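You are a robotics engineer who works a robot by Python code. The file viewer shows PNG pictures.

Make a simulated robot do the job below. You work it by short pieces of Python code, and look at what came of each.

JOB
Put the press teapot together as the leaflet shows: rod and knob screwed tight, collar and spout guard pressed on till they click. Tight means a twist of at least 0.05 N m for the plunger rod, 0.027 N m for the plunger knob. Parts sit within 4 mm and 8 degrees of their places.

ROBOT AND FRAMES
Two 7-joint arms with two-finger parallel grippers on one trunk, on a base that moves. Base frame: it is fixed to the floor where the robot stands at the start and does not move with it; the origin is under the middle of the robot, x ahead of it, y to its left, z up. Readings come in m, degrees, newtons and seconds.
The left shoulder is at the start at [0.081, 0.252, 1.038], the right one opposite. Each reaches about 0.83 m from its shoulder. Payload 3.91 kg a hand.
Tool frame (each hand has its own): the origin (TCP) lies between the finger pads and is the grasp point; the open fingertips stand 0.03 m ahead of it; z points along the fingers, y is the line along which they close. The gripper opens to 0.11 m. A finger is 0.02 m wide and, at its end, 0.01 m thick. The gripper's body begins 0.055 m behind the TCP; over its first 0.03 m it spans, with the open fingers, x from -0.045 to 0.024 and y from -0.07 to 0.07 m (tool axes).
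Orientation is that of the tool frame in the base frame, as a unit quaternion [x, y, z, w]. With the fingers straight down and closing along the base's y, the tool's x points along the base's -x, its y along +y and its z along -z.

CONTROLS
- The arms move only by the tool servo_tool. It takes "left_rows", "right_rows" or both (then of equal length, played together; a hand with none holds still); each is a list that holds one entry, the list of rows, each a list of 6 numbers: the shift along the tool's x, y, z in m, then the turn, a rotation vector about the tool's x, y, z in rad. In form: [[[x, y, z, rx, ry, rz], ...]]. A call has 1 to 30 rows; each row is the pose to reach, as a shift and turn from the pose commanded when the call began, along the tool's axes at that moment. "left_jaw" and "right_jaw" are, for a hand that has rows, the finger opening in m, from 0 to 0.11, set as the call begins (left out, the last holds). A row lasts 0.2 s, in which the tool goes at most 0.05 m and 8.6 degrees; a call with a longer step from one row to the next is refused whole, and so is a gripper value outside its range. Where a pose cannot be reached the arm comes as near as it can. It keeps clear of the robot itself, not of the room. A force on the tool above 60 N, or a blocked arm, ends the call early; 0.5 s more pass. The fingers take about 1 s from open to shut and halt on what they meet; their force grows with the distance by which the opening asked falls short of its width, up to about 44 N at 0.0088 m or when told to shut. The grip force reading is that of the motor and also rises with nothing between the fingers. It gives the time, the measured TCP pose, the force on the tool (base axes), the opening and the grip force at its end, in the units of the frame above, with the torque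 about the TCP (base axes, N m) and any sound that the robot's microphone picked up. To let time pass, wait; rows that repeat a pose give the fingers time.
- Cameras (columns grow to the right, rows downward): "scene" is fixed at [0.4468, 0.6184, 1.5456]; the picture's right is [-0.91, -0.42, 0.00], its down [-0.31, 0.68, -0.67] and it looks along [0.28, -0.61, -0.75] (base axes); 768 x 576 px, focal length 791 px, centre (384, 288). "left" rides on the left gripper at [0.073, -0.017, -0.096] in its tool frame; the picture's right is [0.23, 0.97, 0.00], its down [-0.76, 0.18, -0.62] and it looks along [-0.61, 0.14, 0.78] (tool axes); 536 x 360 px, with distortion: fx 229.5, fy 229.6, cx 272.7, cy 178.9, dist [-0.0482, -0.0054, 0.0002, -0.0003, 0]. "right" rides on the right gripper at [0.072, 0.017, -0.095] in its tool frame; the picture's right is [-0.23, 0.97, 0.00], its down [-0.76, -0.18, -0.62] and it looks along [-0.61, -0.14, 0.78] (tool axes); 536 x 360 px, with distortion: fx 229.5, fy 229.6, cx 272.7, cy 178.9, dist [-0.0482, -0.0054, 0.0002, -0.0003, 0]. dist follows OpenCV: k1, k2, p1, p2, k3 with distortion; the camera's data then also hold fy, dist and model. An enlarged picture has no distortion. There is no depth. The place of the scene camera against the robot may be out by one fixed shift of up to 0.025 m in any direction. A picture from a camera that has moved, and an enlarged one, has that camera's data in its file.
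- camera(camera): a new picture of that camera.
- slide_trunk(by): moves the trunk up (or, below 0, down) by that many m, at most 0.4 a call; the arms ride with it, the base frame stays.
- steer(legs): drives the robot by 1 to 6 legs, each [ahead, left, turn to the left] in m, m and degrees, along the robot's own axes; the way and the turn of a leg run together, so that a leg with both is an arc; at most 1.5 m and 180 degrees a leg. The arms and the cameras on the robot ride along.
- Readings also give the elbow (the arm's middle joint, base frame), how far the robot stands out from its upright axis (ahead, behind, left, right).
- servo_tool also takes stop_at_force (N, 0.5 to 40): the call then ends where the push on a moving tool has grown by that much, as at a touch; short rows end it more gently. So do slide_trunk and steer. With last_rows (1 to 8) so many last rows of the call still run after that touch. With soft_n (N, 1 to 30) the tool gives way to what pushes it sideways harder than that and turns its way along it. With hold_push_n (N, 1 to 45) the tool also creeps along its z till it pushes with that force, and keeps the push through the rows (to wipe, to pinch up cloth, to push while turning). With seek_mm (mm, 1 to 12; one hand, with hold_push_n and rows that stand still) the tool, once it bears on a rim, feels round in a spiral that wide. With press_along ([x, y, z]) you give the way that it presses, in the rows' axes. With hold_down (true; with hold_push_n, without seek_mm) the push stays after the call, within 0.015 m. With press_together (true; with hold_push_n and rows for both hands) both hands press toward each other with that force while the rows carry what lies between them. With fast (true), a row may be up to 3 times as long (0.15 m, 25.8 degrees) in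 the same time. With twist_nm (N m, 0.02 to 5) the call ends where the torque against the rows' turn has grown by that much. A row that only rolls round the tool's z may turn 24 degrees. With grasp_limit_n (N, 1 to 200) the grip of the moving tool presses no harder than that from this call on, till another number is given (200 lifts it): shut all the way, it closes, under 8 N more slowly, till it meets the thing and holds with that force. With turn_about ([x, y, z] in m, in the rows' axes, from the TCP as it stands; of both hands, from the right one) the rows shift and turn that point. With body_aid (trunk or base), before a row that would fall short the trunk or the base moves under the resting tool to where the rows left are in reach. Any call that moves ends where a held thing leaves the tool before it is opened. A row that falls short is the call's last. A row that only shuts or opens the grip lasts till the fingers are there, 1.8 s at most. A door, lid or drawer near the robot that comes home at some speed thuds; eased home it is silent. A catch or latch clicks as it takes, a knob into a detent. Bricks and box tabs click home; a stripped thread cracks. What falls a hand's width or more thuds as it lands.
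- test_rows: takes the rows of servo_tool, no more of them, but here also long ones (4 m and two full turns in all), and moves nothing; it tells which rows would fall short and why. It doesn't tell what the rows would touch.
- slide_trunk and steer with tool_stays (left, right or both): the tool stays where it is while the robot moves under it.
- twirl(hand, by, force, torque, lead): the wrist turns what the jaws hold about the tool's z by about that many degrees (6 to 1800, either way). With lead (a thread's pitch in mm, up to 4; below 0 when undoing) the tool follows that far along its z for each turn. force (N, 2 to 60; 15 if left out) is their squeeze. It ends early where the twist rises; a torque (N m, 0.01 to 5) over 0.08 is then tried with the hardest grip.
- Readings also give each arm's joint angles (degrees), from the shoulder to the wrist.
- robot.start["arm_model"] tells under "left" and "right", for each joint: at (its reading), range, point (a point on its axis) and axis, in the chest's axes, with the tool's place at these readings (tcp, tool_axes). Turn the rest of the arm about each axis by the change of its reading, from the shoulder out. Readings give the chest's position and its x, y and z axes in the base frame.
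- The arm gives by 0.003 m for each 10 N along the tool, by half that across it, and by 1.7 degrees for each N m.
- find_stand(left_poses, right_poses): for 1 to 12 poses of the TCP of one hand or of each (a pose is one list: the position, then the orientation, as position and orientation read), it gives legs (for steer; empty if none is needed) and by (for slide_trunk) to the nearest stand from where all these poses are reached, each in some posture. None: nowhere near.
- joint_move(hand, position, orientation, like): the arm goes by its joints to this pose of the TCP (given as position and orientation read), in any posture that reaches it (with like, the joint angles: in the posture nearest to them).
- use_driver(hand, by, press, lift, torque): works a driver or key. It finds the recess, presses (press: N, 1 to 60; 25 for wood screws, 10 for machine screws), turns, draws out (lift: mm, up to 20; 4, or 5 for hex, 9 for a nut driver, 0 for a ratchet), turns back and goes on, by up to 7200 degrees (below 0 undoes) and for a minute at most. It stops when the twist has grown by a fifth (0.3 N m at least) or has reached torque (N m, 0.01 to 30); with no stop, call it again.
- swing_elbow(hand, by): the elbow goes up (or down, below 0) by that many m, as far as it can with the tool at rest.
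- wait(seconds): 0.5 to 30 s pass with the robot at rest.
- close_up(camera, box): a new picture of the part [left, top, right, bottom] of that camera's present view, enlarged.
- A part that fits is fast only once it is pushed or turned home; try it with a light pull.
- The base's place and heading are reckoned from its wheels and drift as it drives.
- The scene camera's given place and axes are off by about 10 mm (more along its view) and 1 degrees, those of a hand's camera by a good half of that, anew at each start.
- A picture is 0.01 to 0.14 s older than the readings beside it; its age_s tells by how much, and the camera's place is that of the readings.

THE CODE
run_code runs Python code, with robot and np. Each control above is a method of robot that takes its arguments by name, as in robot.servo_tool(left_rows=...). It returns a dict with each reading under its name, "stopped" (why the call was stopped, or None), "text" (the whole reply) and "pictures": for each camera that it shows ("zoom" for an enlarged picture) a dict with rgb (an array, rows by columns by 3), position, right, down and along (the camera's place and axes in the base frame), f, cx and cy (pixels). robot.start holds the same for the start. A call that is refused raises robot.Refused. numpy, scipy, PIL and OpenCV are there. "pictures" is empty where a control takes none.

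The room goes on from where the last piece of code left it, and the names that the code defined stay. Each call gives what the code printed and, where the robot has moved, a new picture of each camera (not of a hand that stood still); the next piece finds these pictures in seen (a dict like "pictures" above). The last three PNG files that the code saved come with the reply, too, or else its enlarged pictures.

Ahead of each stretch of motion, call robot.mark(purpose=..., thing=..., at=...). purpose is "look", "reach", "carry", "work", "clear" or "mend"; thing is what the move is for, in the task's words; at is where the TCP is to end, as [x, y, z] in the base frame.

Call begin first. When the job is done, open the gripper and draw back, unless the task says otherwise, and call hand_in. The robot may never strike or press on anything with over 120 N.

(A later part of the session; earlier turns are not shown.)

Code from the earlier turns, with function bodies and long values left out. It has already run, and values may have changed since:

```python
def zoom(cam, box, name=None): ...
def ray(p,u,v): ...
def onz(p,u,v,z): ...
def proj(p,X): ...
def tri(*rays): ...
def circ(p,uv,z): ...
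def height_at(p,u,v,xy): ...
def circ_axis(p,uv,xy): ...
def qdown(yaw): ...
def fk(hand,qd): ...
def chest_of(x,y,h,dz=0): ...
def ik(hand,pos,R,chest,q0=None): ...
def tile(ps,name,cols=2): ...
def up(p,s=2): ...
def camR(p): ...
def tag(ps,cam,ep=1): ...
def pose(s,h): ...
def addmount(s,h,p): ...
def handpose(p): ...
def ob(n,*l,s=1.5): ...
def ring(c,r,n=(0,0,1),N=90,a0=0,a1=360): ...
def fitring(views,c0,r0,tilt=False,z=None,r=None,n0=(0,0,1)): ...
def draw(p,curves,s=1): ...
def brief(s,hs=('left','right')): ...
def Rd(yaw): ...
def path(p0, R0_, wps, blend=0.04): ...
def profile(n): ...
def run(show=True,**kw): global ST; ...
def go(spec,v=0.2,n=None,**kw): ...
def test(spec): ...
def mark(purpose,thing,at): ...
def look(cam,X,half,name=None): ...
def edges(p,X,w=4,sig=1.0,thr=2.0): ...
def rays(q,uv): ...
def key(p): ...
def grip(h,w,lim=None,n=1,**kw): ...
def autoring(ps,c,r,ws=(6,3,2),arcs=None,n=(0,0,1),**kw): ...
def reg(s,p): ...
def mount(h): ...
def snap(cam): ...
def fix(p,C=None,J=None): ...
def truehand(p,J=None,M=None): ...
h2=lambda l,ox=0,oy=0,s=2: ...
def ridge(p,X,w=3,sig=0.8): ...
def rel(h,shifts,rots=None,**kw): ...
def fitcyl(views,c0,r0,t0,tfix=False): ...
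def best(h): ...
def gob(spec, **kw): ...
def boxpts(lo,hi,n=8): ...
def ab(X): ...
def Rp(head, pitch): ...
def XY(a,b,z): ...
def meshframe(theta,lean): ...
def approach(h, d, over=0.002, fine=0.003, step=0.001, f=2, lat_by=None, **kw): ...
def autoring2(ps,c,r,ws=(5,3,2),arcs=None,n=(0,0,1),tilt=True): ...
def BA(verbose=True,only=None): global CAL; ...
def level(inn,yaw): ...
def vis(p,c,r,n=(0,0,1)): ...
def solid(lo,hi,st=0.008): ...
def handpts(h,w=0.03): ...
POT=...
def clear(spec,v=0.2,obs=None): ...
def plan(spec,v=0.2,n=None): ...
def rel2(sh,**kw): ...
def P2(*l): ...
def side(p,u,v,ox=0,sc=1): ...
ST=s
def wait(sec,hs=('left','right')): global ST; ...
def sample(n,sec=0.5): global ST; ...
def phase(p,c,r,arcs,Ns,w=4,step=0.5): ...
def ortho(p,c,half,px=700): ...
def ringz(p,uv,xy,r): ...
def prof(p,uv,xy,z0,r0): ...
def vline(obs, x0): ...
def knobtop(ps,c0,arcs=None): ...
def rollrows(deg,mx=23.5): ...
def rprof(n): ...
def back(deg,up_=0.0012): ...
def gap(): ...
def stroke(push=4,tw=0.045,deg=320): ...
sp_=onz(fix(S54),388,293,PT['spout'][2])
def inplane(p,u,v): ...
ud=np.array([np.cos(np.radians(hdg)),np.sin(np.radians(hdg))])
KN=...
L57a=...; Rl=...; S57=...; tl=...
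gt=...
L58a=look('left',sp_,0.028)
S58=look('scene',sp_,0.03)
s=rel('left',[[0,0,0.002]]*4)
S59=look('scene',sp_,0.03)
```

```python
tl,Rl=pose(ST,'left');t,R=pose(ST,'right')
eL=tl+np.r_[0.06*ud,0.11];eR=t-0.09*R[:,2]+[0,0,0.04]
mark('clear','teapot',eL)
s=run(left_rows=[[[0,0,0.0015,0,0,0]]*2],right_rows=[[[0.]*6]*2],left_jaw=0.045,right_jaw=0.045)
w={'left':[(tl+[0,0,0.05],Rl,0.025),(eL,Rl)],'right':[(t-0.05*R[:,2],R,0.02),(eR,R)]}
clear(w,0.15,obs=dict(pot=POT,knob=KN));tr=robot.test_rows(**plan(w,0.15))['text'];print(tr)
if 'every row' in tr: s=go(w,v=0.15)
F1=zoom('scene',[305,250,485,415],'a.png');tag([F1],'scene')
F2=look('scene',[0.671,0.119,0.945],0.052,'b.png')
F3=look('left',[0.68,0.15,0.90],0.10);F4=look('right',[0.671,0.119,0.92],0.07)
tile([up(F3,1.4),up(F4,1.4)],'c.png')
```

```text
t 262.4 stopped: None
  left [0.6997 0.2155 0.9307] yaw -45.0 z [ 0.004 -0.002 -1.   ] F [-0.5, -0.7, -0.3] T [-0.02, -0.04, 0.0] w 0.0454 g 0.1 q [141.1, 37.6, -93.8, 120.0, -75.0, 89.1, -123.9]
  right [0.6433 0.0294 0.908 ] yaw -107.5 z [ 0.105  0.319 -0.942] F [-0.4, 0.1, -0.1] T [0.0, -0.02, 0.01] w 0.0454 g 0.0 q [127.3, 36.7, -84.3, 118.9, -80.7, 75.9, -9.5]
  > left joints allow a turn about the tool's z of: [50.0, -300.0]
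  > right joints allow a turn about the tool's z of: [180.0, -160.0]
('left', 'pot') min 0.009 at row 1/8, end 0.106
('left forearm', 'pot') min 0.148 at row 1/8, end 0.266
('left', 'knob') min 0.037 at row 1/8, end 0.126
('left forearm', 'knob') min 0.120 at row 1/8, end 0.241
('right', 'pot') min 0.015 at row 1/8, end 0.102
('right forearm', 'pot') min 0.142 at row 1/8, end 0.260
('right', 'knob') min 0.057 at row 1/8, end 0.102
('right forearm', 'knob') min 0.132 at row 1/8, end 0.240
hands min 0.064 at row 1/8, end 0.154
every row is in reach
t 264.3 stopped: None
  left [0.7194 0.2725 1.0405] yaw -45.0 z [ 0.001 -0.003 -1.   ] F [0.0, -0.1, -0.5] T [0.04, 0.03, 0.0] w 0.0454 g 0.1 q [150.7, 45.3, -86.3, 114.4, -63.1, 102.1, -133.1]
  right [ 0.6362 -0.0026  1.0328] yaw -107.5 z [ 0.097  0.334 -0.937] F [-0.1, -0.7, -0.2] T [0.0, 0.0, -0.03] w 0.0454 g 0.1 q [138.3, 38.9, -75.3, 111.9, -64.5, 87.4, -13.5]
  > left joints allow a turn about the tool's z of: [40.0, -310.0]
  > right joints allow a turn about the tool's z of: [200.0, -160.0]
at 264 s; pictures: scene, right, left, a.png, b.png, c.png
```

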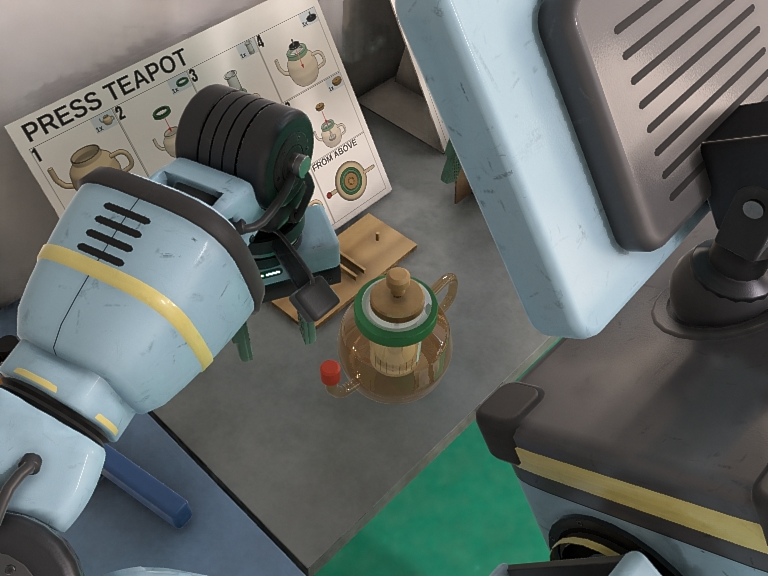

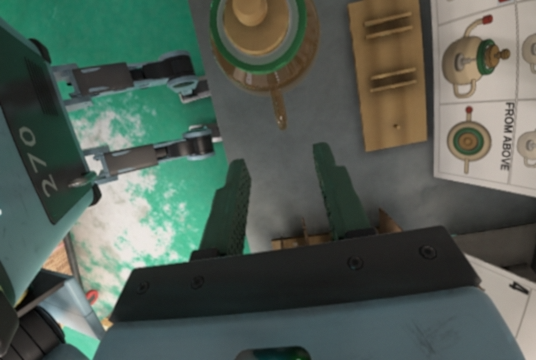

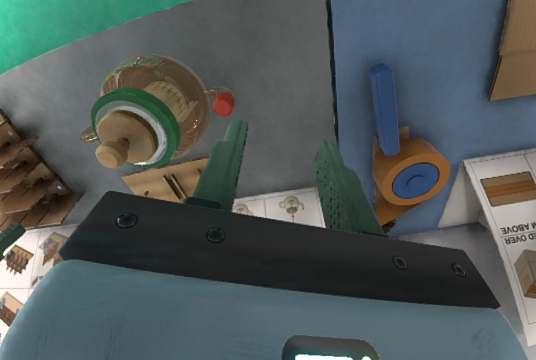

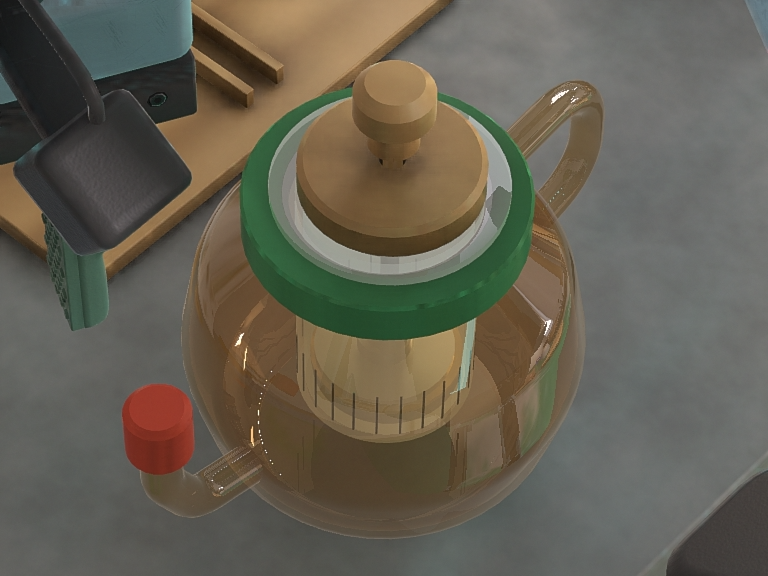

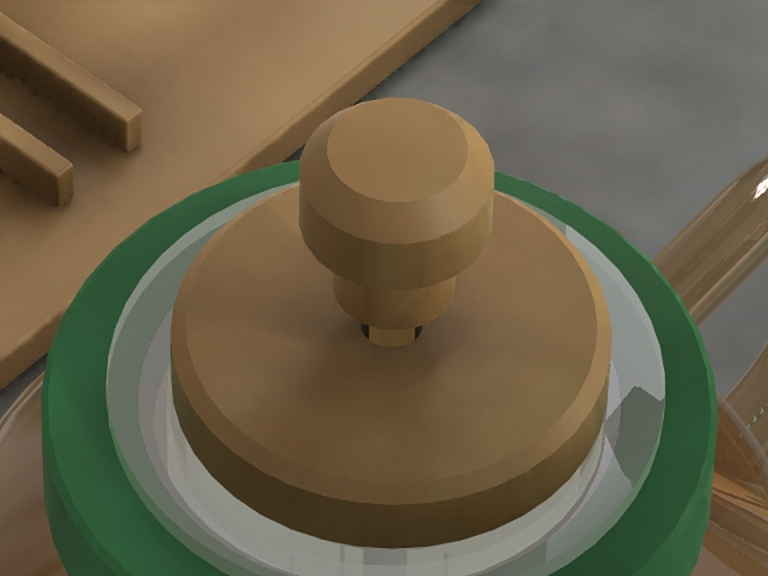

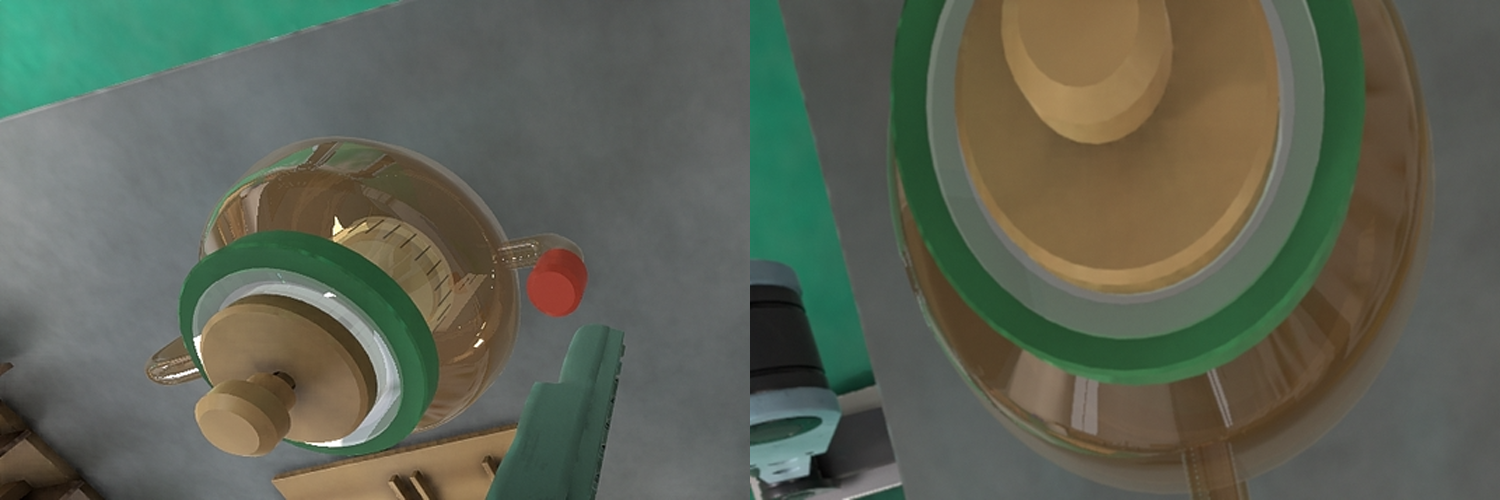

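```python
F5=look('left',[0.671,0.119,0.94],0.052)
k=fitring([(F2,[(327,149),(397,97),(468,150),(398,202)])],[0.67,0.119,0.971],0.0089,z=0.9712);print('knob',k[:2])
l=fitring([(F2,[(186,325),(597,328),(392,481)])],[0.67,0.119,0.9367],0.027,z=0.9367)
l2=autoring2([F2,F5],l[0],0.027,ws=(4,3,2),arcs=[[(10,220)],[(0,190)]],tilt=True);print('lid',l[:2],l2[:3])
print('flange',fitring([(F2,[(107,385),(665,388),(295,184),(560,217)])],[0.67,0.119,0.925],0.037,z=0.925)[:2])
print('collar',fitring([(F2,[(42,415),(718,420),(297,160),(500,170)])],[0.67,0.119,0.921],0.045,z=0.921)[:2])
```

```text
knob (array([0.6699, 0.1189, 0.9712]), np.float64(0.008954305617848792))
lid (array([0.6703, 0.1183, 0.9367]), np.float64(0.02692090648396076)) (array([0.6714, 0.1162, 0.9336]), array([-0.0029, -0.0229,  0.9997]), 0.17585349231055702)
flange (array([0.6706, 0.1187, 0.925 ]), np.float64(0.03694590979279084))
collar (array([0.6711, 0.1197, 0.921 ]), np.float64(0.044868331215815675))
at 264 s; pictures: 645_zoom.png
```

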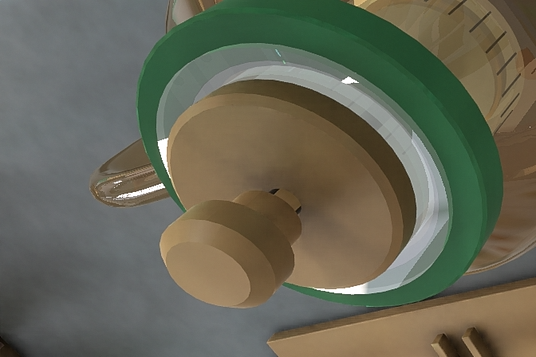

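Request:
hand_in()

```text
Handed in.
```

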